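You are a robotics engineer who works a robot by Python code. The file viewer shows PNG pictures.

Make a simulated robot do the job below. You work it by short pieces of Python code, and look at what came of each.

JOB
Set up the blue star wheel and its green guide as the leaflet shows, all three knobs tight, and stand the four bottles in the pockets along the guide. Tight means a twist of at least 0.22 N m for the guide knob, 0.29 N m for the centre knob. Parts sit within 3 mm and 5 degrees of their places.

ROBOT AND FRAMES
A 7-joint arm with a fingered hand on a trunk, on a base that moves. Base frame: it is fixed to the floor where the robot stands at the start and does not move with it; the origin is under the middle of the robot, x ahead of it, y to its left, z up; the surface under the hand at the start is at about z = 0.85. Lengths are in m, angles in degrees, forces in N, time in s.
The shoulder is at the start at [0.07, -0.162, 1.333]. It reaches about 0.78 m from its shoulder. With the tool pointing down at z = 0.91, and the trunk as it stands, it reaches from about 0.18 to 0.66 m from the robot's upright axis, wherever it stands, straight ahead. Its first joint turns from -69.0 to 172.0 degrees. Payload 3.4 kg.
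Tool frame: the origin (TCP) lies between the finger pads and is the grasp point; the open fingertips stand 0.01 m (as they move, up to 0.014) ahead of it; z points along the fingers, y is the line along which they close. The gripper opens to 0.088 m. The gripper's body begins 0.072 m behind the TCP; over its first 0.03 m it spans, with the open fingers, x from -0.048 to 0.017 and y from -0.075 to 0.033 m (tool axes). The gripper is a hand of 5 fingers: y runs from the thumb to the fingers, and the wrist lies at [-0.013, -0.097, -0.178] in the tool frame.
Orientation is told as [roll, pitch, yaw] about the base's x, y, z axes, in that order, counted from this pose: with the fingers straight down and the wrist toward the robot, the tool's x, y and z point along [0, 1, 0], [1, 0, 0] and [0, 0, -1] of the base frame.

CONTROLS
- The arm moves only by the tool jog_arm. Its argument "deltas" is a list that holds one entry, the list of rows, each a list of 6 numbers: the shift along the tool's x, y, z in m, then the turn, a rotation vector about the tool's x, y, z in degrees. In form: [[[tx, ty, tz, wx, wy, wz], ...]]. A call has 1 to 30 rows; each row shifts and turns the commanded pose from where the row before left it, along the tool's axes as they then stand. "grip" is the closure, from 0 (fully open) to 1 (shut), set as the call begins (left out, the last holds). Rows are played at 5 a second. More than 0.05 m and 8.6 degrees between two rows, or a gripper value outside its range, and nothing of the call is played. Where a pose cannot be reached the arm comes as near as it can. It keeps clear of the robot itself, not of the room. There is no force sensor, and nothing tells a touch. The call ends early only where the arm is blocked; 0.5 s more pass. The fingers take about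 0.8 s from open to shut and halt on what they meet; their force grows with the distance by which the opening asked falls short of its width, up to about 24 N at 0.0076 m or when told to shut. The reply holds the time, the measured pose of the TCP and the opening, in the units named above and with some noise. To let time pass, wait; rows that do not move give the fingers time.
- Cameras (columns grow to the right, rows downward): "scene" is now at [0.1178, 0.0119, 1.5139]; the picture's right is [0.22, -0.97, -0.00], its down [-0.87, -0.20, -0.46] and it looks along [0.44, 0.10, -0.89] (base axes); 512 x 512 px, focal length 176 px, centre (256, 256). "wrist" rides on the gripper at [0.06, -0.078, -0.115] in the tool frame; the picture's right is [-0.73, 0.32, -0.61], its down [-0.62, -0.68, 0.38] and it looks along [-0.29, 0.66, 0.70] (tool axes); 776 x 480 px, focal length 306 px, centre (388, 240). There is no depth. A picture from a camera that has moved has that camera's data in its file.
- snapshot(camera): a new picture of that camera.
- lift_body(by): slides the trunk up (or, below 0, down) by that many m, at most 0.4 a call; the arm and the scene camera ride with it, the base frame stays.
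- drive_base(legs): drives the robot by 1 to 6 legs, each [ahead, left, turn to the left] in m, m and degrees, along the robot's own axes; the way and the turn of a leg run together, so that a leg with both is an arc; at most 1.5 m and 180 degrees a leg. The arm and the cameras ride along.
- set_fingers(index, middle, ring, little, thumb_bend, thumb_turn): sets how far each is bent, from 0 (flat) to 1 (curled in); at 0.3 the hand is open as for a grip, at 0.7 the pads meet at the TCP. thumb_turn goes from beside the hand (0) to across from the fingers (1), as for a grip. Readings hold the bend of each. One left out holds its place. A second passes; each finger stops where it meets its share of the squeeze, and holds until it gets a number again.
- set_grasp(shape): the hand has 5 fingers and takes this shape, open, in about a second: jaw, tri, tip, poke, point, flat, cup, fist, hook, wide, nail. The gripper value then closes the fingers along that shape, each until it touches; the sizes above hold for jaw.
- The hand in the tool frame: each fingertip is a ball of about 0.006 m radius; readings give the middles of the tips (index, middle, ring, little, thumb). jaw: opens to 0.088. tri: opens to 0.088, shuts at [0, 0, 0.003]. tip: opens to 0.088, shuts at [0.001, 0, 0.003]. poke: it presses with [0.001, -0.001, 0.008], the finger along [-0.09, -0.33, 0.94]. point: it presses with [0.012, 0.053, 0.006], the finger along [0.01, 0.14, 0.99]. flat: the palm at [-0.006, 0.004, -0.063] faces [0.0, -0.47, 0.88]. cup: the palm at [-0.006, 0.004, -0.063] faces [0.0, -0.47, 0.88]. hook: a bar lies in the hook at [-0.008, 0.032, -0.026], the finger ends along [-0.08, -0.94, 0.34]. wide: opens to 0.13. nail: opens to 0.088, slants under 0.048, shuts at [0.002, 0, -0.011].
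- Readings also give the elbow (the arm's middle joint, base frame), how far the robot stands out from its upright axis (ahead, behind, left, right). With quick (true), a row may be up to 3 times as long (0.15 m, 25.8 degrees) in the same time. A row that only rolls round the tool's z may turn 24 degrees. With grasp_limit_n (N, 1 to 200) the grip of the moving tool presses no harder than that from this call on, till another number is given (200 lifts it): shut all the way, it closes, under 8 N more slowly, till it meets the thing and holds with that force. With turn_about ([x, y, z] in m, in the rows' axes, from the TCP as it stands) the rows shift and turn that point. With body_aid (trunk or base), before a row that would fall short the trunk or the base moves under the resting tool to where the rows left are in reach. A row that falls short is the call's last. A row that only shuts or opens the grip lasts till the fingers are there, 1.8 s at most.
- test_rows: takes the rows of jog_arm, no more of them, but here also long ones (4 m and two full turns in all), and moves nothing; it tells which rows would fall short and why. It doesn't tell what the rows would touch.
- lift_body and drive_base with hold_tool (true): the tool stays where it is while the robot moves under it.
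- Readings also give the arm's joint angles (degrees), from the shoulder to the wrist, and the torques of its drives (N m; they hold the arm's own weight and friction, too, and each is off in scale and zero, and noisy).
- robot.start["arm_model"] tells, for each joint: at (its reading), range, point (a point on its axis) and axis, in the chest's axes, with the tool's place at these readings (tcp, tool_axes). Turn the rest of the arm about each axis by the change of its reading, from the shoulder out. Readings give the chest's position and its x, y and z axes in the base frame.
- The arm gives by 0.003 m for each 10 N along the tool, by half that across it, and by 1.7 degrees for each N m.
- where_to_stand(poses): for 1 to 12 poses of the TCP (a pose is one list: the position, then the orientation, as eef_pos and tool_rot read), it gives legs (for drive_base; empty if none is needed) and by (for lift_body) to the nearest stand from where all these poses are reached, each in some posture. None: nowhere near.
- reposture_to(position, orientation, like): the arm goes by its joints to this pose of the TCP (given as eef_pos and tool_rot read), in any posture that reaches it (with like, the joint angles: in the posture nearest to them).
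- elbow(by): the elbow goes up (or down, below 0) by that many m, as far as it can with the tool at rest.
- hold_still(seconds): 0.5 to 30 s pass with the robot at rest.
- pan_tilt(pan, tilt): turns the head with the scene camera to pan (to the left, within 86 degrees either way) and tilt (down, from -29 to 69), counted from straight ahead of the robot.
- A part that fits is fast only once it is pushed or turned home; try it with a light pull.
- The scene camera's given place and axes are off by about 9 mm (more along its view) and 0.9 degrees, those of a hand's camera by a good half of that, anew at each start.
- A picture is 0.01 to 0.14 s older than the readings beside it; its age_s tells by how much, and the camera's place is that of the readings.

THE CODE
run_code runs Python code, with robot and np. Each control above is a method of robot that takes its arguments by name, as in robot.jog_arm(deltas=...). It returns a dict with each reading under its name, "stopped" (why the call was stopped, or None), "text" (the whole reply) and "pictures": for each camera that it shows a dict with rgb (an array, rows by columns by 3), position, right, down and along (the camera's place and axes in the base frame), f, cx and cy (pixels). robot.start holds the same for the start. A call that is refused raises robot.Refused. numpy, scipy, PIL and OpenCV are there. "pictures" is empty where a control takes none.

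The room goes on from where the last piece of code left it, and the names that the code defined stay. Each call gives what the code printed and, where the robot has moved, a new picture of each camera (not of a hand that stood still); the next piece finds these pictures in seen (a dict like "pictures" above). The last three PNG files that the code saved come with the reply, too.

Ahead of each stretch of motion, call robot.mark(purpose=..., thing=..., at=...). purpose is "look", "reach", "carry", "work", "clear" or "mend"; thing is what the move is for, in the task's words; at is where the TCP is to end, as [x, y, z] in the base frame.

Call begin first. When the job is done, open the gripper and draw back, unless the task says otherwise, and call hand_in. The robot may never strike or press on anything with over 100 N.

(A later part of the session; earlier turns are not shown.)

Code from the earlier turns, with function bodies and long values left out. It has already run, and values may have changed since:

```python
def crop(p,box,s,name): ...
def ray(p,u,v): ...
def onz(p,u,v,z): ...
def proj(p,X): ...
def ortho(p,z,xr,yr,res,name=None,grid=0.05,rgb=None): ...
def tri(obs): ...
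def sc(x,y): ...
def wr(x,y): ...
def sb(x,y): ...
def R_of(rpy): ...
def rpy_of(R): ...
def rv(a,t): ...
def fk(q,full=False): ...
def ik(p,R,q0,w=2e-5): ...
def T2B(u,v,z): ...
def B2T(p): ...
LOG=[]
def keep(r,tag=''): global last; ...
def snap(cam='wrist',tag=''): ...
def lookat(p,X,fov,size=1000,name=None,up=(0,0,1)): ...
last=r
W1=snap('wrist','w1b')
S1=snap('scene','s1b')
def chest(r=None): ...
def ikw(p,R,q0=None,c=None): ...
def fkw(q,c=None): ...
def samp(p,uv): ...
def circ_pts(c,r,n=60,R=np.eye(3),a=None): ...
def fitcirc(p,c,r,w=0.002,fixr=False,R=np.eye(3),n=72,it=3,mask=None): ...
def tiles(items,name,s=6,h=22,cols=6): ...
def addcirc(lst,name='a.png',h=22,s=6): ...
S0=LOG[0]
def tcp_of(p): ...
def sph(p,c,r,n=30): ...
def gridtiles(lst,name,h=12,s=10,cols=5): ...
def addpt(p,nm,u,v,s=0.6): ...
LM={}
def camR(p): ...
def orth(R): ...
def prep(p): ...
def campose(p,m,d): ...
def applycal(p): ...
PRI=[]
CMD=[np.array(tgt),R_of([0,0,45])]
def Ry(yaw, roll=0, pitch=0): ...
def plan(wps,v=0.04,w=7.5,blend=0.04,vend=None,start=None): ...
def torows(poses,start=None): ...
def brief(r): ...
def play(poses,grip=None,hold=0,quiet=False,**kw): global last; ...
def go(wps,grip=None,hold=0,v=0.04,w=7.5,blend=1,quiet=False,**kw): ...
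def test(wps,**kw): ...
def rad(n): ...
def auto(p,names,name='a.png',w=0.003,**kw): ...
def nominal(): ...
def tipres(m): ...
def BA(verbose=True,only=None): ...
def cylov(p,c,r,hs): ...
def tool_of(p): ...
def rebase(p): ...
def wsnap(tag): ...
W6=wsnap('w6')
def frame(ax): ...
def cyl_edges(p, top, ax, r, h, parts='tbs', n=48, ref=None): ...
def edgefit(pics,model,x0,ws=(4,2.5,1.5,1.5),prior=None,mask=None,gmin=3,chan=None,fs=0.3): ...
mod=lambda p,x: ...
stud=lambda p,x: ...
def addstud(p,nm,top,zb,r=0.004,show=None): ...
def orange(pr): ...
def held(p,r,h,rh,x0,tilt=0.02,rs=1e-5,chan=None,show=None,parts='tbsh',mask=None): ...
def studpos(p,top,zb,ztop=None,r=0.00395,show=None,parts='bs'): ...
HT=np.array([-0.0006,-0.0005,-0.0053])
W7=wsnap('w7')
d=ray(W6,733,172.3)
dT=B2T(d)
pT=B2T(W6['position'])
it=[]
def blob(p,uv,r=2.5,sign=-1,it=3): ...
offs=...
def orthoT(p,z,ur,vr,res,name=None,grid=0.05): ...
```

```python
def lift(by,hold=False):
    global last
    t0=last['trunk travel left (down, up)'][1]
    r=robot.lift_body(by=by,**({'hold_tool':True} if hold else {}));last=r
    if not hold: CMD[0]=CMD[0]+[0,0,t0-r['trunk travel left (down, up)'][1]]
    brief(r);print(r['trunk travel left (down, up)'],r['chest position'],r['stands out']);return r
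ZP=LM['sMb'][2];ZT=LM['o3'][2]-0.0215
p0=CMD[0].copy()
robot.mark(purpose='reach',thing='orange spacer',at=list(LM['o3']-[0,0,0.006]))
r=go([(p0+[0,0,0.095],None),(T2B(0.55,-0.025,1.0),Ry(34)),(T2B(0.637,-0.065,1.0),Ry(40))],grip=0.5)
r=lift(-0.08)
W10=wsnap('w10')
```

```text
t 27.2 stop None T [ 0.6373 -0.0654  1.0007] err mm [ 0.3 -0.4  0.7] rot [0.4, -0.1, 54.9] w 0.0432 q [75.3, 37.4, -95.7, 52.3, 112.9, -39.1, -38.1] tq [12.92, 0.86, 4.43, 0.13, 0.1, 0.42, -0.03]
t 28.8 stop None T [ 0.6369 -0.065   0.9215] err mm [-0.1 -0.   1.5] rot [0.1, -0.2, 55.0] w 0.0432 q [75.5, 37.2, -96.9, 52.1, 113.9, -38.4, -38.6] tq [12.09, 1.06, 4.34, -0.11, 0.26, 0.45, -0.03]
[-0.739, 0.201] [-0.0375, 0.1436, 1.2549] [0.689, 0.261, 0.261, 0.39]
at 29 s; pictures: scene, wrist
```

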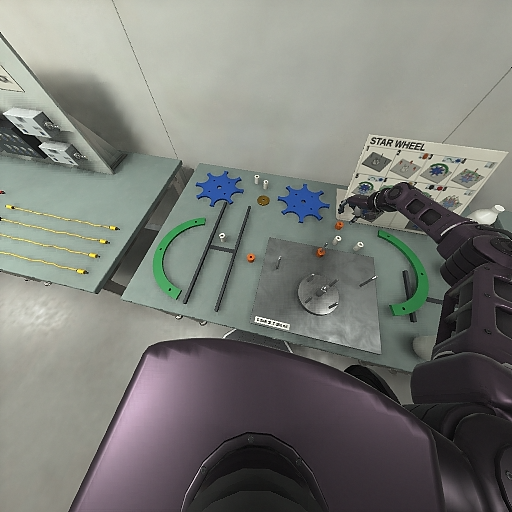

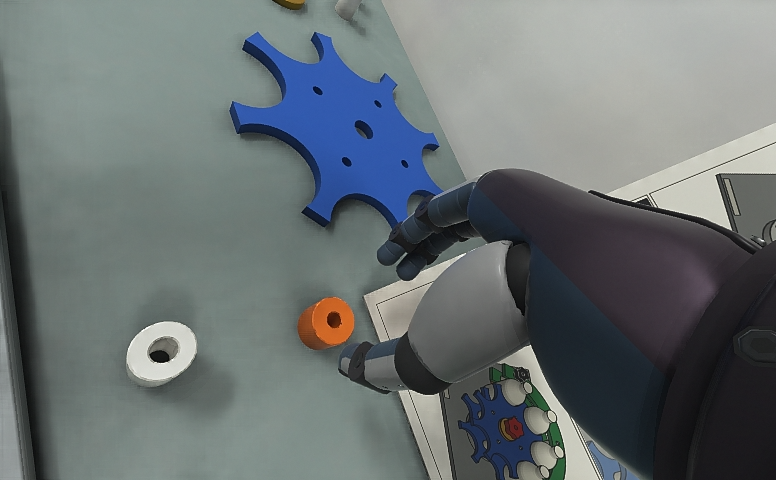

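```python
auto(W10,['o3','whA_1','whA_2','whA_3','whA_c'],h=30,s=4,name='b.png')
addcirc([(W10,'w4',(162,351),0.886,0.0108,0.003),(W10,'whA_4',(378,103.5),0.86,0.0046,0.003),(W6,'whA_4',(425,162.5),0.86,0.0046,0.003)],'c.png',h=40,s=4)
addpt(W10,'lfLi',376.3,304.3,0.8)
BA(only='o3|w|sM')
ZW=LM['whA_c'][2]
cw=B2T(LM['whA_c'])
orthoT(W10,ZW,(cw[0]-0.13,cw[0]+0.13),(cw[1]-0.13,cw[1]+0.13),0.00025,'a.png',0.02);
```

```text
w10 o3 [334.  320.1] [ 0.6376 -0.0638  0.8717] 13.83 0.14 1.0
w10 whA_1 [317.8  90.8] [0.6992 0.1298 0.8604] 4.63 0.1 1.0
w10 whA_2 [346.8 161.9] [0.7018 0.0566 0.8604] 4.64 0.09 1.0
w10 whA_3 [404.8 163.9] [0.7751 0.0593 0.8604] 4.58 0.1 1.0
w10 whA_c [364.1 129.7] [0.7372 0.0946 0.8604] 10.43 0.13 1.0
w10 w4 [164.  350.2] [ 0.5562 -0.0539  0.886 ] 10.76 0.08 1.0
w10 whA_4 [377.9 104.1] [0.773  0.1329 0.86  ] 4.62 0.16 1.0
w6 whA_4 [424.7 162.6] [0.7746 0.1324 0.86  ] 4.49 0.17 1.0
wrist [1.53 1.62 3.03] [ 0.52 -0.38  0.07] sd [0.8  0.81 1.69] [0.13 0.11 0.08]
scene [-1.46 -7.14 -6.24] [ 0.45  0.05 -0.85] sd [3.23 4.33 2.34] [0.3  0.22 0.15]
rms px 0.12 bad []
w5 [-0.02 -0.21  0.08] [ 0.   -0.   -0.02]
w6 [-0.32  0.44 -0.14] [0.02 0.02 0.04]
s0 [-0.03  0.11  0.07] [ 0.03 -0.01  0.03]
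s1 [ 0.07 -0.08 -0.02] [-0.03 -0.01 -0.02]
w10 [ 0.3  -0.02  0.18] [-0.   -0.01 -0.02]
o3 8 [ 0.6373 -0.0642  0.8724] [1.3 0.9 1.6]
sM 2 [0.4829 0.0046 0.9431] [1.2 0.9 1.8]
sMb 2 [0.483  0.0045 0.8631] [1.2 0.9 2. ]
w2 5 [0.816  0.3267 0.8855] [2.2 2.3 1.8]
w3 5 [0.7912 0.2785 0.8855] [2.1 2.  1.8]
w4 2 [ 0.5562 -0.054   0.8848] [1.3 0.9 2.3]
w5 4 [ 0.5473 -0.1363  0.8855] [1.4 0.9 1.8]
wash 7 [0.7056 0.2704 0.8584] [1.6 1.8 1.8]
whA_1 9 [0.699  0.1291 0.8612] [1.4 1.1 1.6]
whA_2 5 [0.7016 0.0559 0.8612] [1.4 1.1 1.6]
whA_3 5 [0.7748 0.0585 0.8612] [1.5 1.2 1.6]
whA_4 2 [0.7722 0.1316 0.8612] [1.9 1.8 2. ]
whA_c 3 [0.7369 0.0938 0.8612] [1.4 1.2 1.6]
at 29 s; pictures: b.png, c.png, a.png
```

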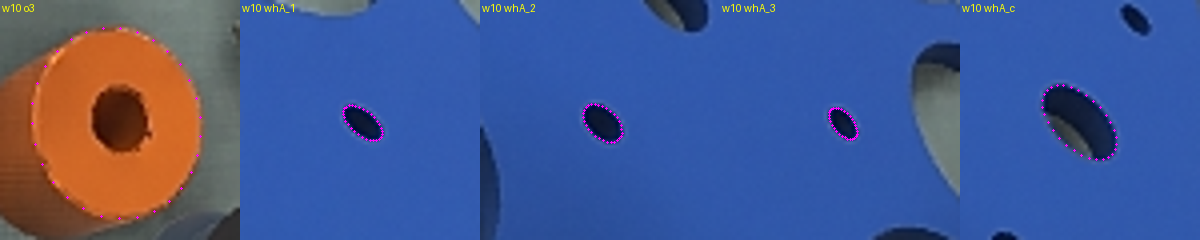

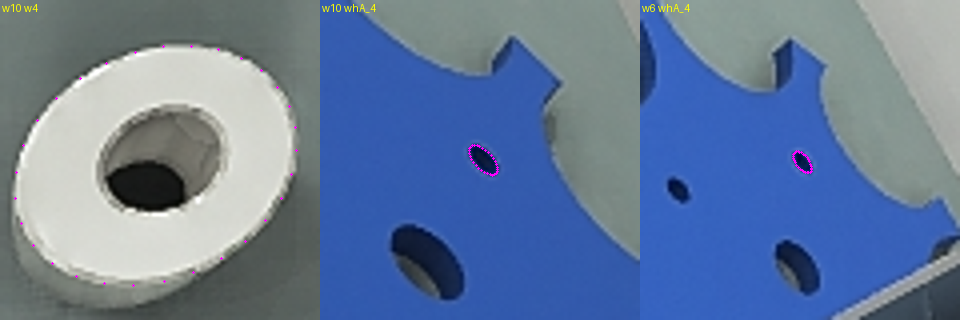

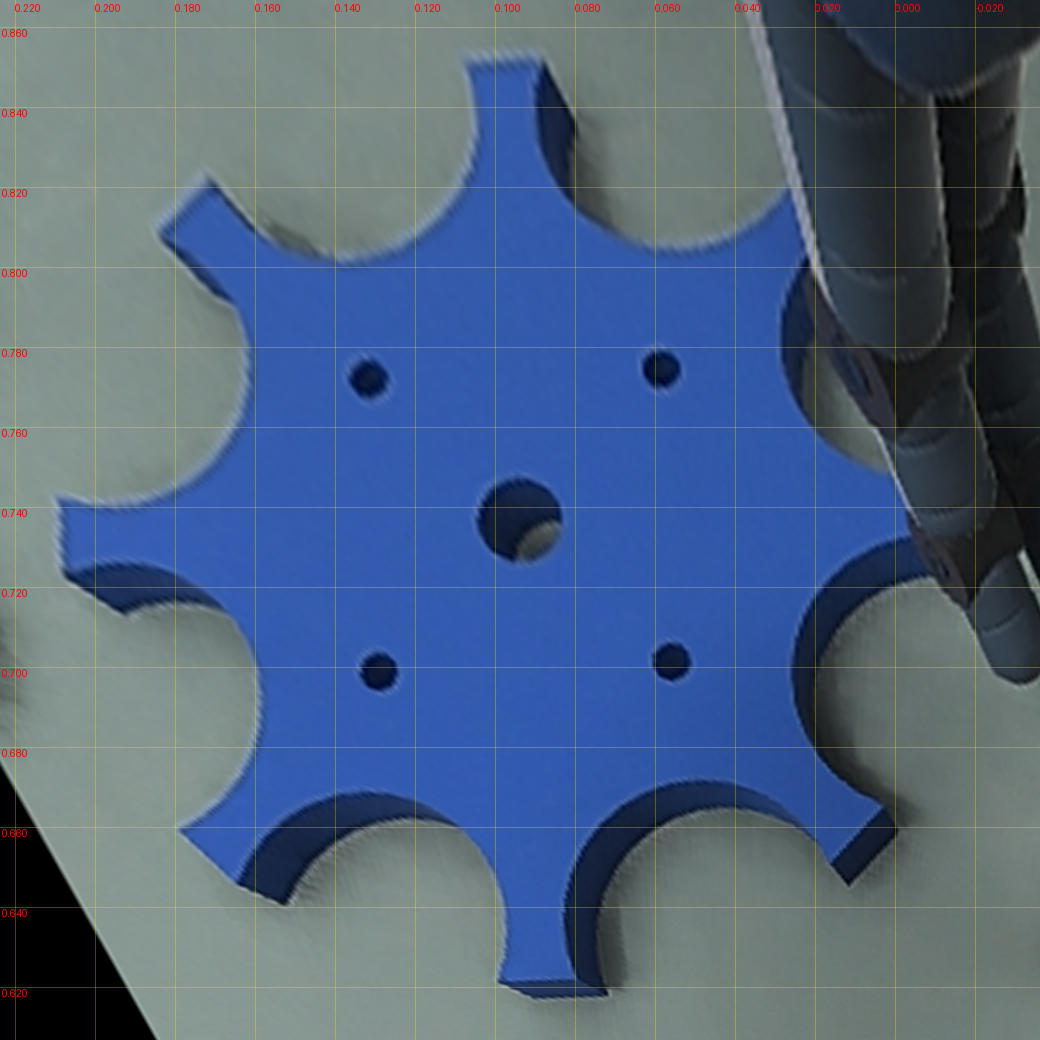

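```python
g=LM['o3'].copy();g[2]=0.8665;g-=Ry(40)[:,1]*0.001
r=go([(g,None)],v=0.025)
r=play([],grip=1.0,hold=1,grasp_limit_n=10);print(r['fingertips'],r['bend'])
W11=wsnap('w11');it=[]
t,R=tool_of(W11);c,ax=held(W11,0.0137,0.021,0.00456,t+R@HT,show=it);tiles(it,'a.png',h=50,s=7)
print(B2T(onz(W1,141.6,441.8,0.958)))
for p in (S0,S1):
    print([B2T(onz(p,*uv,ZP)).round(4) for uv in ([(213,274.3),(285,271.5)] if p is S0 else [(275.3,276.6),(349.5,292.3)])])
```

```text
t 30.0 stop None T [ 0.6374 -0.0647  0.8674] err mm [0.8 0.2 0.9] rot [0.2, -0.2, 55.0] w 0.0432 q [67.3, 31.3, -90.6, 39.7, 117.0, -38.0, -49.7] tq [12.08, 1.72, 3.59, 0.38, 0.25, 0.37, 0.0]
t 31.3 stop None T [ 0.6373 -0.065   0.8675] err mm [ 0.7 -0.1  1. ] rot [0.0, 0.0, 54.8] w 0.0203 q [67.4, 31.3, -90.7, 39.8, 116.9, -38.0, -49.6] tq [12.23, 1.62, 3.59, 0.33, 0.22, 0.39, 0.02]
[[0.0073, 0.0154, 0.0024], [-0.0071, 0.0169, 0.0027], [-0.0209, -0.0056, -0.0471], [-0.0313, -0.0077, -0.0529], [0.0002, -0.0155, 0.0036]] [0.61, 0.6, 0.96, 0.97, 0.61, 1.0]
w11 top [ 0.6363 -0.0666  0.8727] bot [ 0.6363 -0.0665  0.8517] tilt [-0.  -0.3] tool [-1.  -1.6 -5.4] 156 0.17 [0.14 0.06 0.19]
[ 0.39197664 -0.14280207  0.958     ]
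[array([0.3858, 0.1456, 0.8624]), array([ 0.3916, -0.1449,  0.8624])]
[array([0.3846, 0.1462, 0.8624]), array([ 0.3896, -0.1426,  0.8624])]
at 31 s; pictures: scene, wrist, a.png
```

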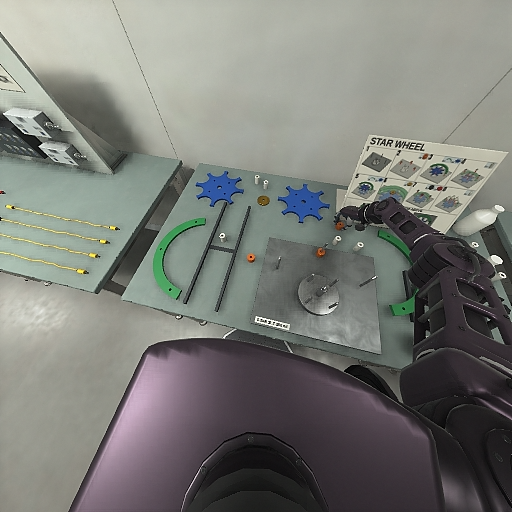

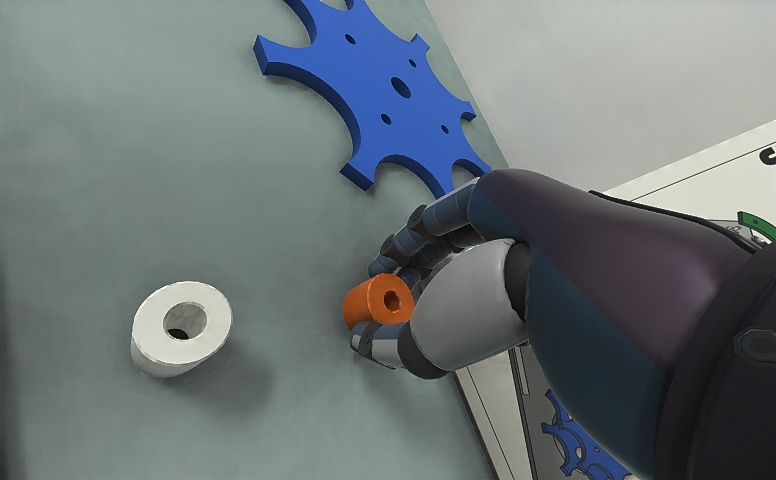

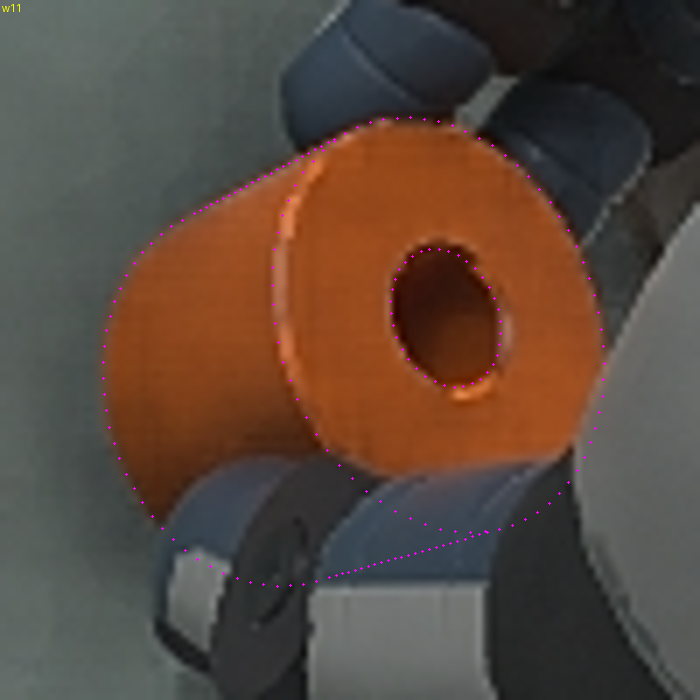

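```python
wp=[(CMD[0]+T2B(-0.005,0,0.06),None),(T2B(0.54,-0.105,1.01),Ry(45)),(T2B(0.392,-0.143,1.012),Ry(50))]
test(wp)
robot.mark(purpose='carry',thing='orange spacer',at=list(T2B(0.392,-0.143,0.905)))
r=go(wp)
W12=wsnap('w12')
crop(W12,(240,220,460,420),5,'a.png');crop(W12,(0,60,300,380),4,'b.png')
```

```text
every row is in reach
fingertips at the last pose, as now bent (base frame): [[0.416, -0.019, 1.01], [0.429, -0.024, 1.01], [0.432, -0.051, 1.06], [0.441, -0.056, 1.066], [0.409, -0.051, 1.01]]
t 34.0 stop None T [ 0.3912 -0.1417  1.0138] err mm [-0.8  1.3  1.8] rot [-0.2, -0.2, 65.0] w 0.0204 q [87.9, 89.7, -101.0, 117.6, 101.7, -44.5, -30.5] tq [4.84, 0.15, 5.18, 0.48, 0.21, 0.42, 0.07]
at 34 s; pictures: scene, wrist, a.png, b.png
```

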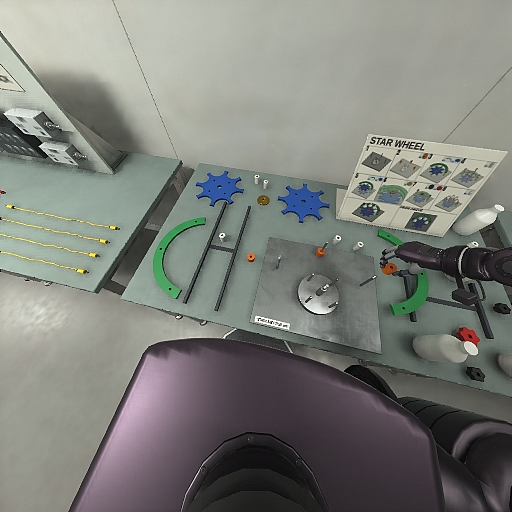

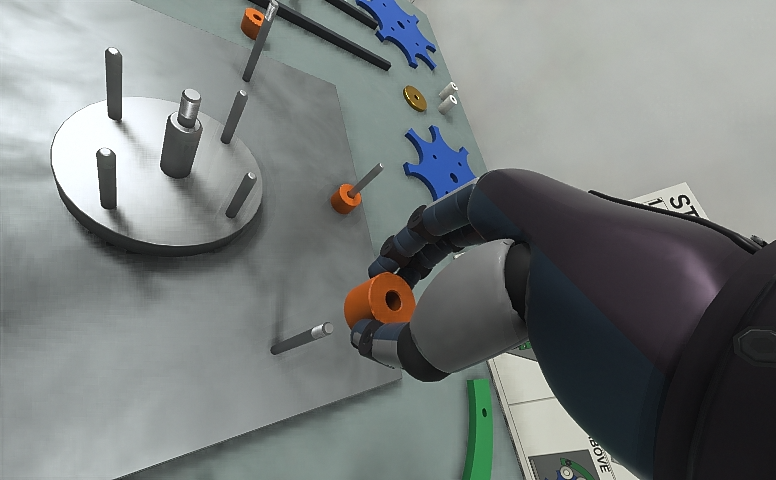

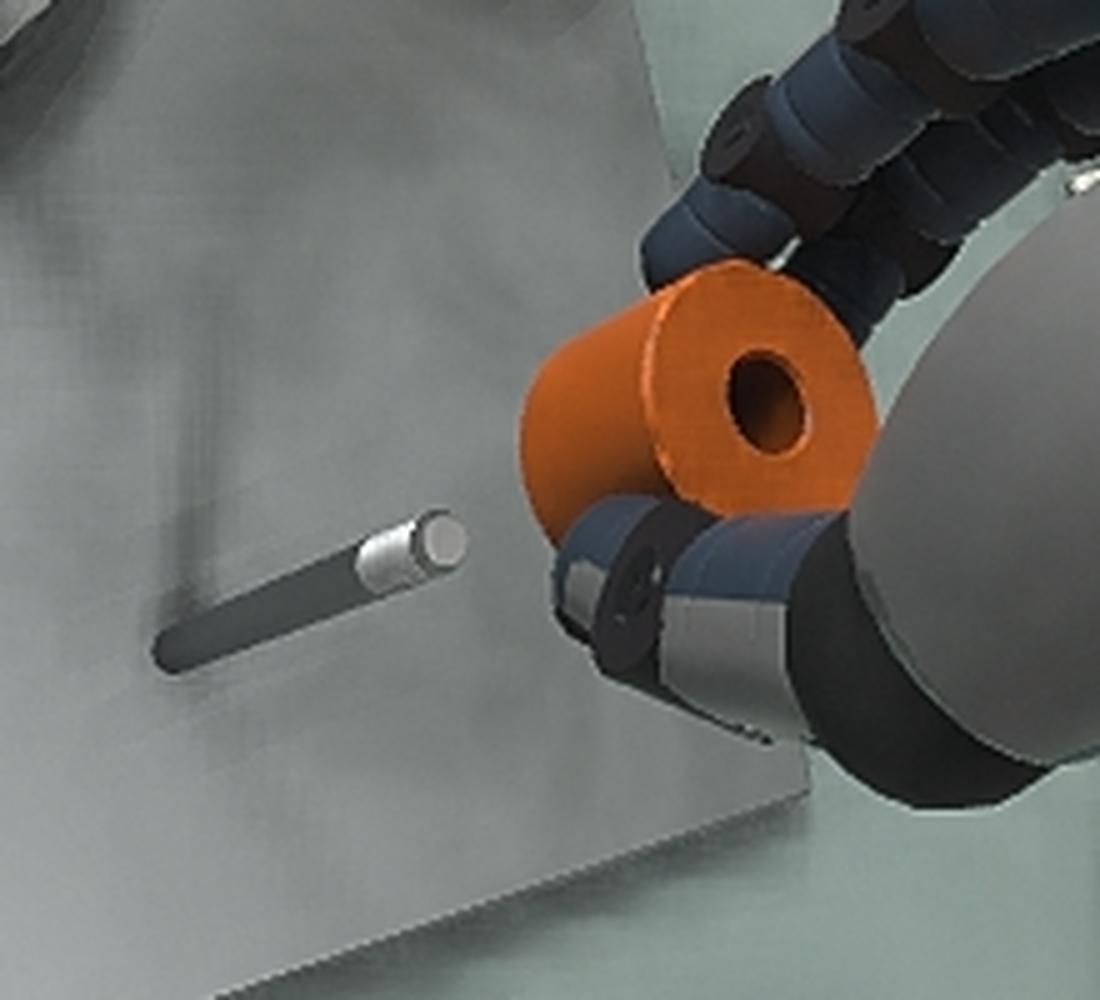

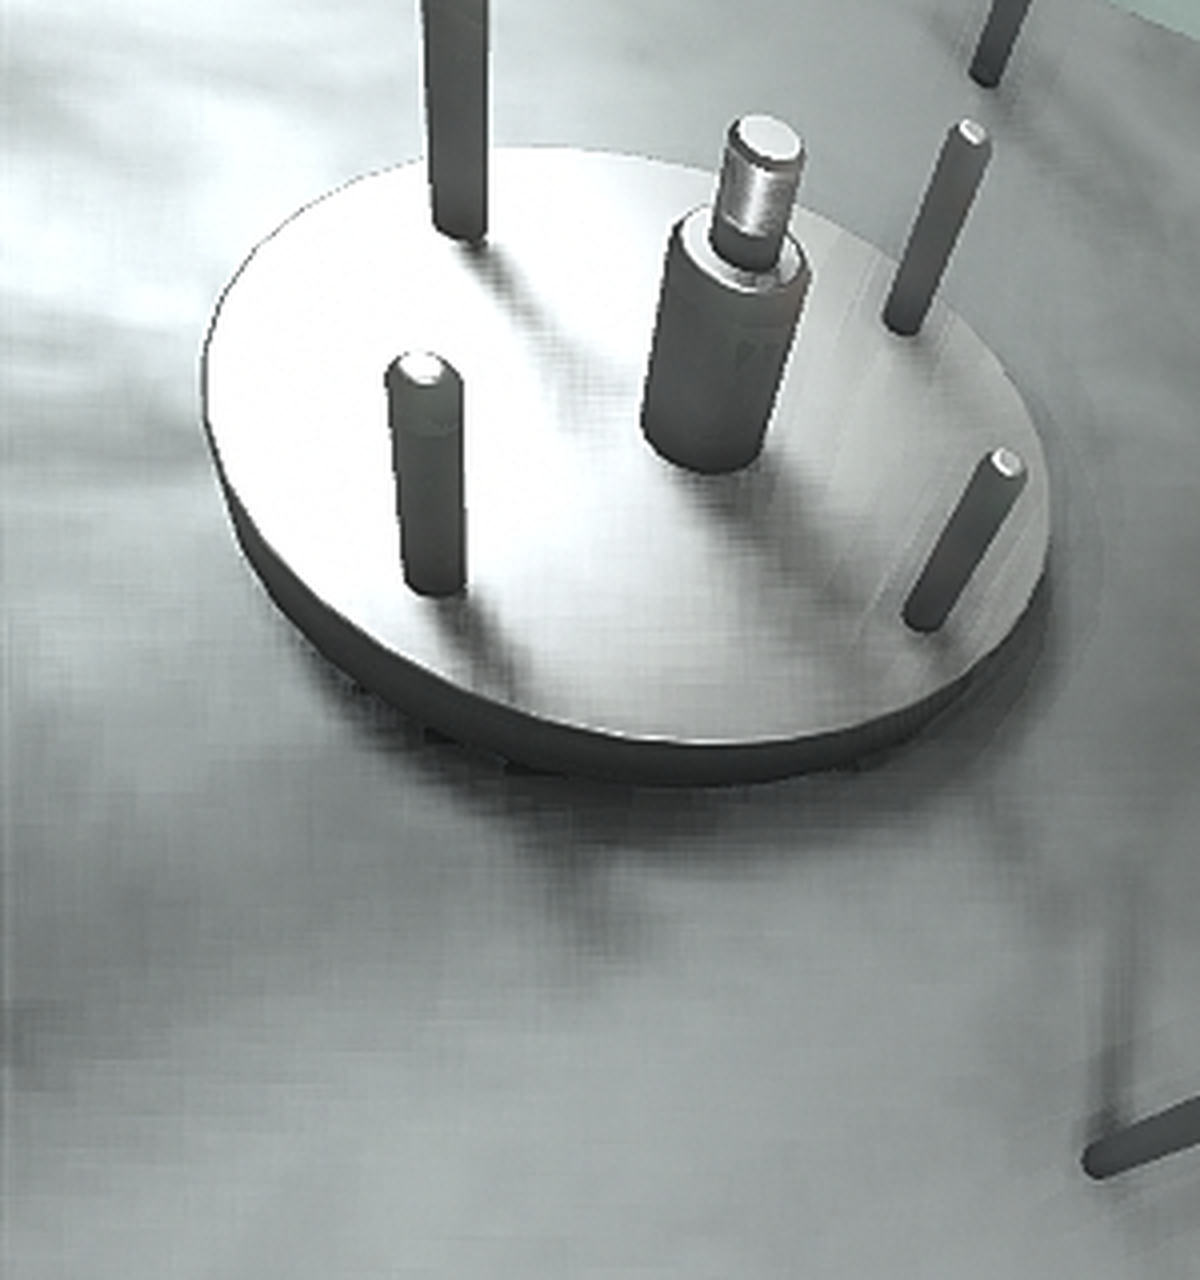

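```python
addcirc([(W12,'sR',(328.8,328.2),0.96,0.003,0.0012),(W1,'sR',(141.6,441.8),0.96,0.003,0.0012),(W12,'sM',(380.3,165),0.943,0.002,0.001),(W12,'gR1',(485,412),0.862,0.0046,0.003),
(W12,'whA_1',proj(W12,LM['whA_1']),0.861,0.0046,0.003),(W12,'w2',proj(W12,LM['w2']),0.8855,0.0108,0.003),(W12,'w3',proj(W12,LM['w3']),0.8855,0.0108,0.003),(W12,'wash',proj(W12,LM['wash']),0.8584,0.0055,0.003),
(W12,'o1',(257.5,18.5),0.8724,0.0137,0.003),(W12,'hc',(191.8,94.5),0.955,0.0045,0.0015)],'a.png',h=14,s=8)
addpt(W12,'plFR',401.4,378.3,0.7)
it=[]
addstud(W12,'sR',T2B(0.392,-0.143,0.94),0.863,show=it)
addstud(W12,'sL',T2B(0.385,0.146,0.94),0.863,show=it)
addstud(W6,'sL',T2B(0.385,0.146,0.92),0.863,show=it)
addstud(W7,'sL',T2B(0.385,0.146,0.91),0.863,show=it)
tiles(it,'b.png',h=50,s=4)
```

```text
w12 sR [329.  328.1] [ 0.3901 -0.1446  0.96  ] 2.84 0.05 0.99
w1b sR [141.7 441.9] [ 0.392  -0.1428  0.96  ] 2.97 0.08 1.0
w12 sM [381.  165.5] [0.4823 0.0033 0.943 ] 1.48 0.18 0.89
w12 gR1 [484.5 412.7] [ 0.6314 -0.2587  0.862 ] 4.44 0.15 1.0
w12 whA_1 [434.8 157. ] [0.6991 0.1282 0.861 ] 4.22 0.27 1.0
w12 w2 [454.1  86. ] [0.8151 0.3263 0.8855] 10.83 0.58 0.92
w12 w3 [453.3  99.4] [0.79   0.2777 0.8855] 11.47 0.59 0.99
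w12 wash [416.1  97.2] [0.7051 0.2702 0.8584] 4.94 0.55 1.0
w12 o1 [257.3  17.4] [0.4054 0.251  0.8724] 13.86 0.51 0.81
w12 hc [192.5  94.4] [0.3235 0.0099 0.955 ] 4.19 0.07 0.99
w12 sR [ 0.3925 -0.1441  0.863 ] 3.86 70 0.09
w12 sL [0.3883 0.1488 0.863 ] 3.93 70 0.08
w6 sL [0.3837 0.1478 0.863 ] 4.03 23 0.59
w7 sL [0.3876 0.1481 0.863 ] 3.89 54 0.08
at 34 s; pictures: a.png, b.png
```

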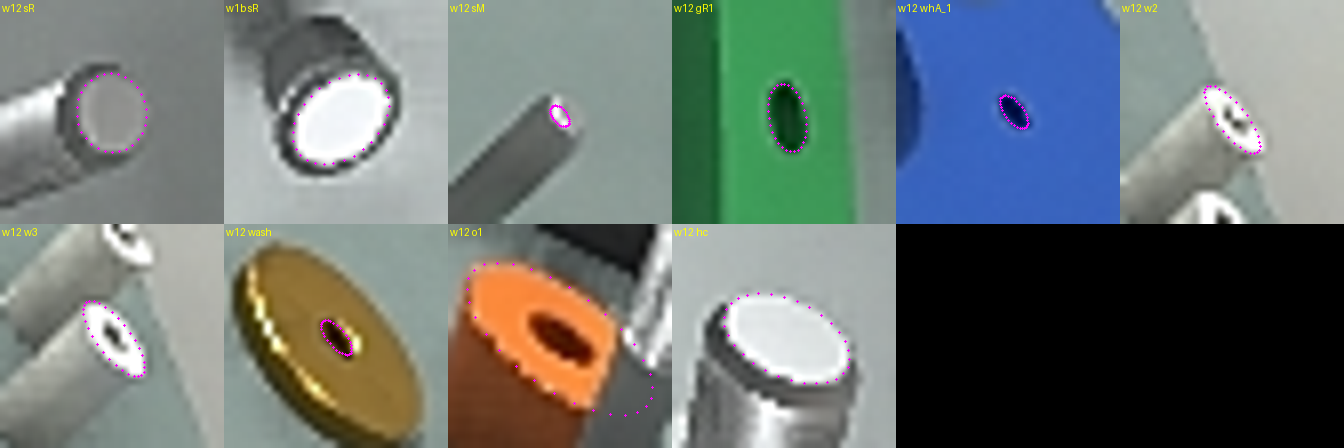

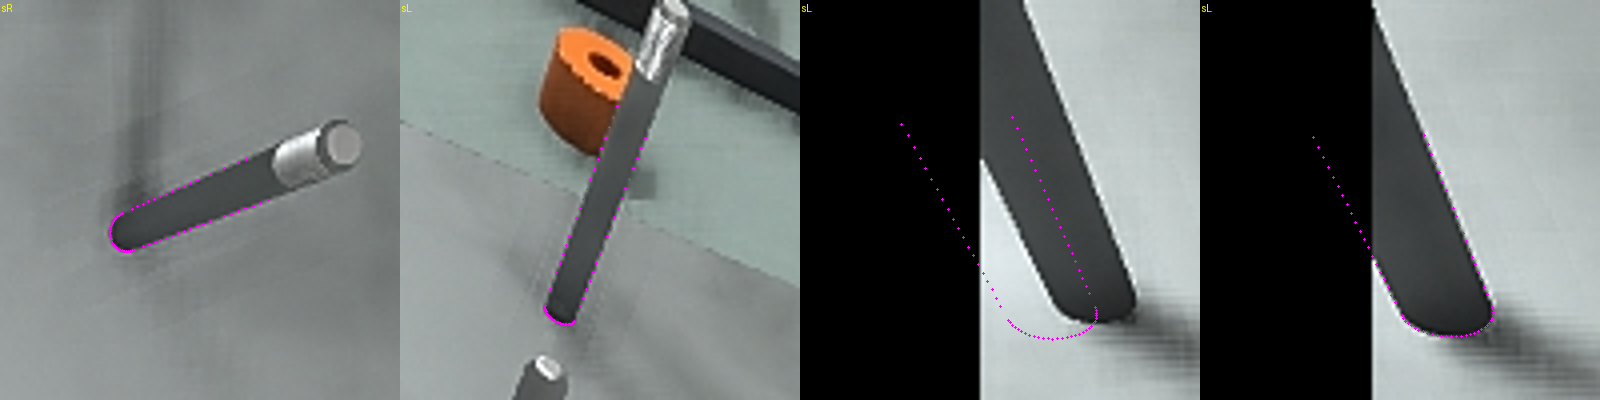

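```python
addstud(W6,'sL',T2B(0.388,0.1485,0.92),0.863)
addstud(W7,'sM',LM['sM']-[0,0,0.02],0.863)
addcirc([(W7,n,proj(W7,LM[n]),LM[n][2],rad(n),0.003) for n in('whA_1','whA_4','w5','w2','w3')],'b.png')
# right stud's base in W1, from the thread's side it is hidden: use the scene-free prior that it is plumb
addpt(W1,'sRb',*proj(W1,T2B(0.3925,-0.1441,0.863)),50)
PRI.append(lambda L:np.r_[(L['sR'][:2]-L['sRb'][:2])/0.0002,(L['sRb'][2]-L['sMb'][2])/0.0002,(L['sLb'][2]-L['sMb'][2])/0.0002,(L['plFL'][2]-L['sMb'][2])/0.0005,(L['plFR'][2]-L['sMb'][2])/0.0005])
BA(only='s|pl|gR')
it=[]
t,R=tool_of(W12);c,ax=held(W12,0.0137,0.021,0.00456,t+R@HT,show=it)
print('off mm',B2T(LM['sR']-(c-ax*0.021))*1e3)
```

```text
w6 sL [0.388  0.1492 0.863 ] 3.91 61 0.09
w7 sM [0.4823 0.004  0.863 ] 3.86 69 0.1
w7 whA_1 [402.7 160.8] [0.6977 0.1279 0.8612] 4.4 0.2 1.0
w7 whA_4 [433.6 154.5] [0.7708 0.1308 0.8612] 4.51 0.19 1.0
w7 w5 [465.  460.8] [ 0.5462 -0.1363  0.8855] 10.93 0.18 0.96
w7 w2 [398.7  32.6] [0.8141 0.3255 0.8855] 10.91 0.53 1.0
w7 w3 [403.6  56.5] [0.7891 0.2773 0.8855] 11.06 0.46 0.99
wrist [1.55 1.44 3.99] [ 0.55 -0.4   0.03] sd [0.77 0.71 1.25] [0.09 0.09 0.07]
scene [-1.39 -7.27 -5.71] [ 0.45  0.03 -0.9 ] sd [3.19 4.3  2.24] [0.29 0.21 0.14]
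rms px 0.18 bad []
s0 [-0.02  0.11  0.08] [ 0.03 -0.01  0.03]
s1 [ 0.07 -0.08 -0.02] [-0.03 -0.01 -0.02]
w10 [ 0.47 -0.2   0.12] [-0.01 -0.01 -0.02]
w12 [-0.16  0.16  0.09] [-0.01 -0.02 -0.04]
w7 [0.24 0.45 0.48] [ 0.01  0.   -0.  ]
gR1 5 [ 0.6322 -0.258   0.8614] [1.4 0.8 1.8]
gR2 4 [ 0.4878 -0.3546  0.8665] [1.1 0.8 2. ]
plFL 4 [0.5128 0.2024 0.8624] [0.9 1.  1.5]
plFR 3 [ 0.518  -0.1934  0.8622] [1.  0.8 1.5]
sLb 3 [0.3886 0.1491 0.8624] [0.8 1.  1.5]
sM 3 [0.4836 0.0047 0.9419] [0.8 0.7 1.4]
sMb 3 [0.4836 0.0046 0.8624] [0.8 0.7 1.5]
sR 2 [ 0.3928 -0.1433  0.9556] [0.8 0.6 1.5]
sRb 2 [ 0.3928 -0.1433  0.8624] [0.8 0.7 1.5]
w12 top [ 0.3919 -0.143   1.0196] bot [ 0.3918 -0.1434  0.9986] tilt [0.1 1.1] tool [-1.  -0.6 -5.9] 145 0.12 [0.14 0.09 0.19]
off mm [  0.92028381   0.09159863 -43.09191651]
at 34 s; pictures: b.png
```

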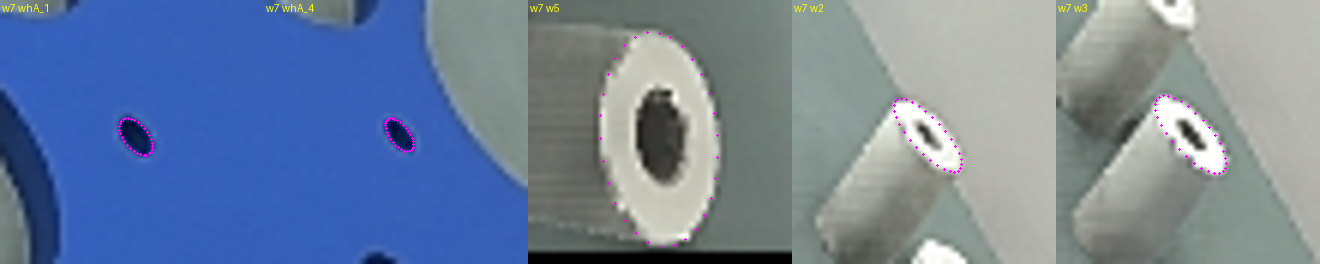

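```python
ZP=LM['sMb'][2]
ORG=(0.0137,0.021,0.00456)
def measure(tag,dims,stop,zb,ht,ztop=None,img='a.png',**kw):
    p=wsnap(tag);it=[];t,R=tool_of(p)
    c,ax=held(p,*dims,t+R@ht,show=it,**kw)
    s=studpos(p,stop,zb,ztop or stop[2]-0.025,show=it)
    off=s-(c-ax*dims[1]);print('off mm',(B2T(off)*1e3).round(2));tiles(it,img,h=48,s=6)
    return off,p,R.T@(c-t)
off=LM['sR']-(c-ax*0.021)
r=go([(CMD[0]+off+[0,0,0.004],None)],v=0.02)
off,W13,ht=measure('w13',ORG,LM['sR'],ZP,HT)
```

```text
t 35.3 stop None T [ 0.3934 -0.1427  0.9744] err mm [0.5 0.2 1.5] rot [0.0, 0.0, 65.0] w 0.0204 q [82.9, 87.3, -104.1, 114.9, 100.5, -37.6, -33.0] tq [4.35, 1.66, 4.87, 0.73, 0.23, 0.54, -0.01]
w13 top [ 0.3938 -0.1441  0.9799] bot [ 0.3937 -0.1446  0.9589] tilt [0.2 1.2] tool [-1.2 -0.8 -5.9] 156 0.19 [0.14 0.09 0.19]
w13 stud [ 0.3939 -0.1447  0.8624] 70 0.11
off mm [ 0.21 -0.17 -3.32]
at 35 s; pictures: scene, wrist, a.png
```

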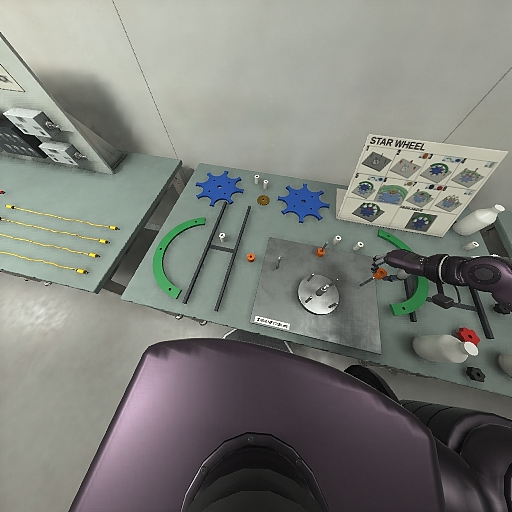

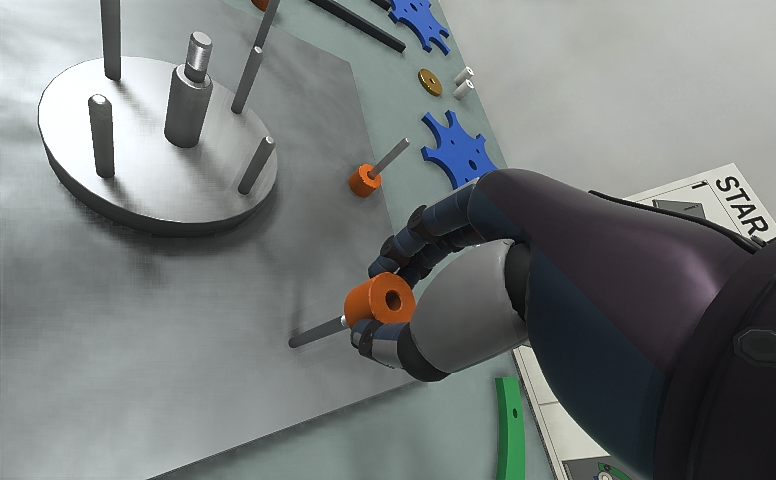

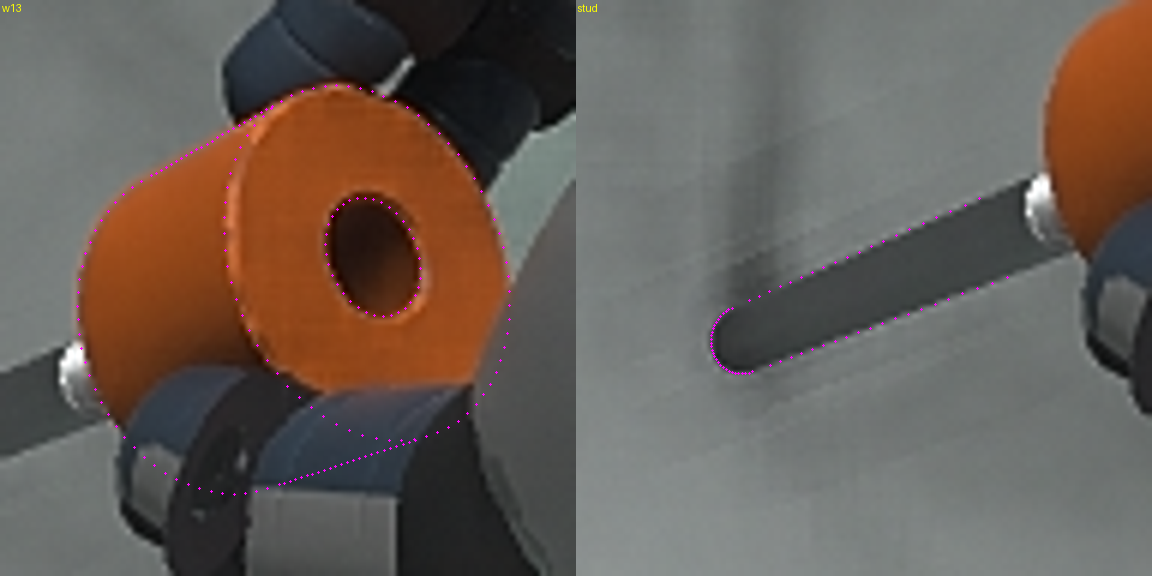

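```python
def slide(tag,off,dims,ht,zend,depth=0.012,release=0.52,**kw):
    p0=CMD[0]+[off[0],off[1],0];gap=-off[2]
    r=go([(p0-[0,0,max(0.0005,gap-0.002)],None,0.004),(p0-[0,0,gap+depth],None,0.004)],v=0.004)
    p=wsnap(tag);t,R=tool_of(p);it=[];c,ax=held(p,*dims,t+R@ht,show=it,**kw);tiles(it,'a.png',h=48,s=6)
    d=R.T@(c-t)-ht;ez=r['eef_pos'][2]-CMD[0][2]
    if np.linalg.norm(d)>0.002 or ez>0.003 or ax[2]<np.cos(np.radians(4)): print('CHECK',d,ez);return False
    p0=CMD[0].copy();p0[2]=zend
    r=go([(p0,None)],v=0.02)
    if r['eef_pos'][2]-CMD[0][2]>0.003: print('CHECK z');return False
    if release is not None:
        robot.mark(purpose='clear',thing=THING,at=list(p0+[0,0,0.09]))
        play([],grip=release,hold=1)
    return True
THING='orange spacer'
print(slide('w14',off,ORG,ht,0.897))
W15=wsnap('w15')
```

```text
t 37.3 stop None T [ 0.3914 -0.1433  0.9583] err mm [-1.8 -0.2  0.7] rot [0.0, 0.0, 65.0] w 0.02 q [80.8, 86.1, -105.1, 113.4, 100.6, -34.8, -34.4] tq [4.67, 1.5, 4.92, 0.43, -0.03, 0.62, -0.03]
w14 top [ 0.3935 -0.1445  0.9633] bot [ 0.3931 -0.1443  0.9423] tilt [ 1.1 -0.6] tool [-1.8 -0.6 -5.4] 159 0.17 [0.13 0.08 0.18]
t 38.7 stop None T [ 0.3934 -0.1441  0.8977] err mm [ 0.3 -1.1  0.7] rot [0.0, 0.0, 64.9] w 0.0201 q [72.6, 80.9, -108.2, 107.1, 102.8, -24.5, -40.7] tq [5.24, 3.03, 4.49, 0.45, -0.08, 0.56, -0.02]
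t 40.2 stop None T [ 0.3915 -0.1423  0.8961] err mm [-1.6  0.8 -0.9] rot [0.0, 0.0, 64.9] w 0.0421 q [72.6, 80.8, -108.2, 107.1, 102.8, -24.5, -40.8] tq [5.39, 2.82, 4.51, 1.07, 0.12, 0.39, 0.01]
True
at 40 s; pictures: scene, wrist, a.png
```

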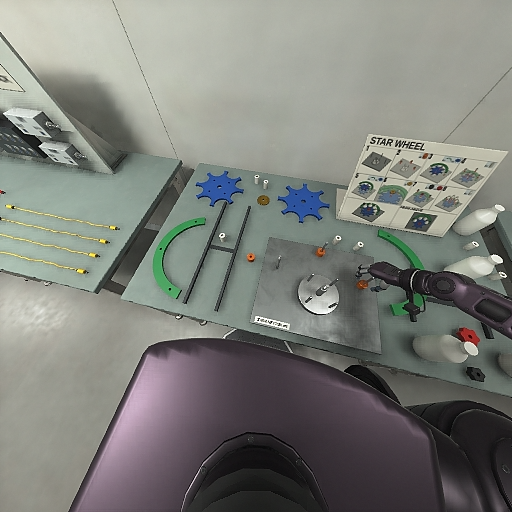

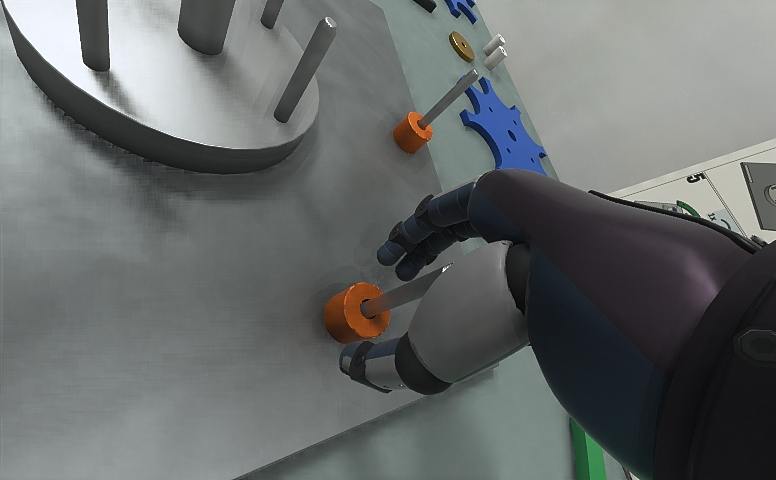

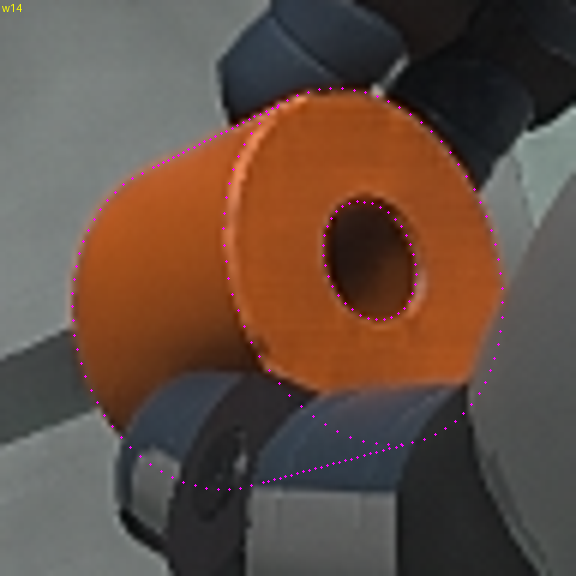

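```python
p0=CMD[0].copy()
wp=[(p0+[0,0,0.09],None),(T2B(0.41,-0.08,1.0),Ry(48)),(T2B(0.41,0.20,1.0),Ry(33)),(T2B(0.4054,0.251,0.975),Ry(32)),(T2B(0.4054,0.251,0.92),Ry(32))]
test(wp)
robot.mark(purpose='reach',thing='orange spacer',at=list(T2B(0.4054,0.251,0.8665)))
r=go(wp,grip=0.48)
W16=wsnap('w16')
addcirc([(W16,'o1',proj(W16,T2B(0.4054,0.251,0.8717)),0.8717,0.0137,0.004)],'a.png',h=30)
```

```text
every row is in reach
fingertips at the last pose, as now bent (base frame): [[0.339, 0.372, 0.918], [0.35, 0.362, 0.918], [0.337, 0.329, 0.968], [0.344, 0.321, 0.975], [0.307, 0.327, 0.918]]
t 44.0 stop None T [0.4045 0.2502 0.9198] err mm [-0.9 -0.8 -0.2] rot [-0.2, 0.4, 47.1] w 0.0453 q [76.4, 14.2, -108.0, 113.8, 31.1, -68.8, 83.9] tq [10.14, 0.06, 5.02, 1.88, -0.49, 0.09, 0.04]
w16 o1 [331.6 321.1] [0.4033 0.2516 0.8717] 13.76 0.1 1.0
at 44 s; pictures: scene, wrist, a.png
```

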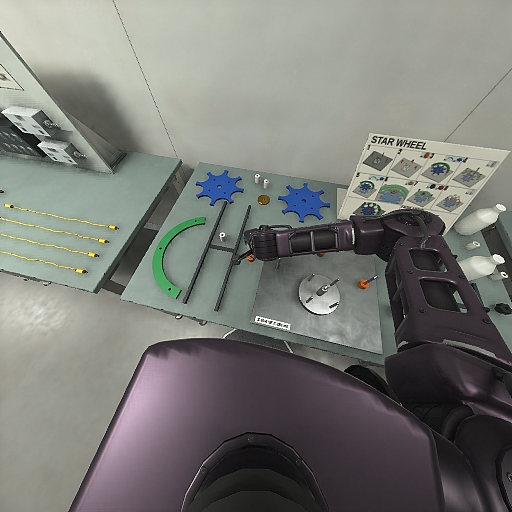

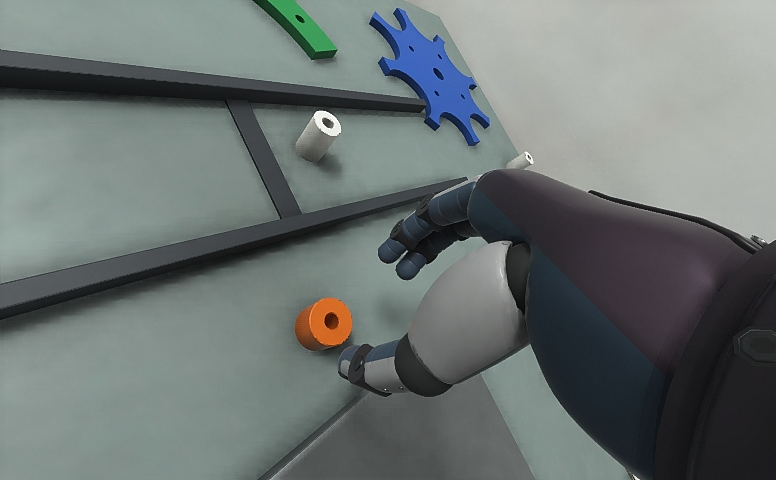

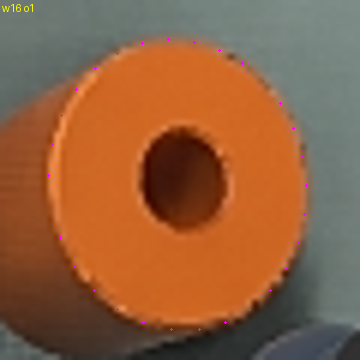

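```python
r=go([(T2B(0.4042,0.2523,0.8667),None)],v=0.025)
r=play([],grip=1.0,hold=1,grasp_limit_n=10)
W17=wsnap('w17');it=[]
t,R=tool_of(W17);c,ax=held(W17,*ORG,t+R@HT,show=it);ht=R.T@(c-t)
LM['sL']=np.r_[LM['sLb'][:2],LM['sR'][2]]
if np.linalg.norm(ht-HT)<0.003:
    Rn=Ry(35);tg=LM['sL']+[0,0,0.021+0.005]-Rn@ht
    robot.mark(purpose='carry',thing='orange spacer',at=list(np.r_[tg[:2],0.897]))
    r=go([(np.r_[CMD[0][:2],0.95],None),(T2B(0.40,0.215,0.995),None),(np.r_[tg[:2],0.995],Rn),(tg,Rn,0.015)])
    off,W18,ht=measure('w18',ORG,LM['sL'],ZP,ht)
```

```text
t 45.1 stop None T [0.4046 0.252  0.8663] err mm [ 0.4 -0.3 -0.4] rot [-0.2, 0.4, 47.1] w 0.0453 q [69.4, 12.9, -111.2, 106.4, 23.6, -64.2, 84.5] tq [9.46, -0.92, 4.6, 1.94, -0.51, 0.13, 0.05]
t 46.6 stop None T [0.4045 0.252  0.8668] err mm [ 0.3 -0.3  0.1] rot [-0.2, 0.4, 47.1] w 0.0195 q [69.4, 12.9, -111.2, 106.5, 23.6, -64.3, 84.5] tq [9.69, -0.48, 4.65, 2.13, -0.4, 0.06, 0.02]
w17 top [0.4027 0.2513 0.8709] bot [0.4026 0.2511 0.8499] tilt [0.  0.6] tool [-0.  -1.7 -4.3] 167 0.19 [0.13 0.04 0.16]
t 48.7 stop None T [0.3896 0.1512 0.9785] err mm [-0.4  1.1  1.3] rot [-0.1, -0.1, 49.9] w 0.0195 q [87.7, 34.8, -111.2, 133.3, 34.9, -64.1, 80.0] tq [8.91, -0.11, 4.71, 1.11, -0.49, 0.18, 0.04]
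w18 top [0.3893 0.1494 0.983 ] bot [0.3891 0.1497 0.962 ] tilt [ 0.5 -0.8] tool [-0.5 -0.8 -4.7] 152 0.12 [0.13 0.05 0.17]
w18 stud [0.3875 0.1499 0.8624] 70 0.23
off mm [-1.6   0.19 -6.47]
at 49 s; pictures: scene, wrist, a.png
```

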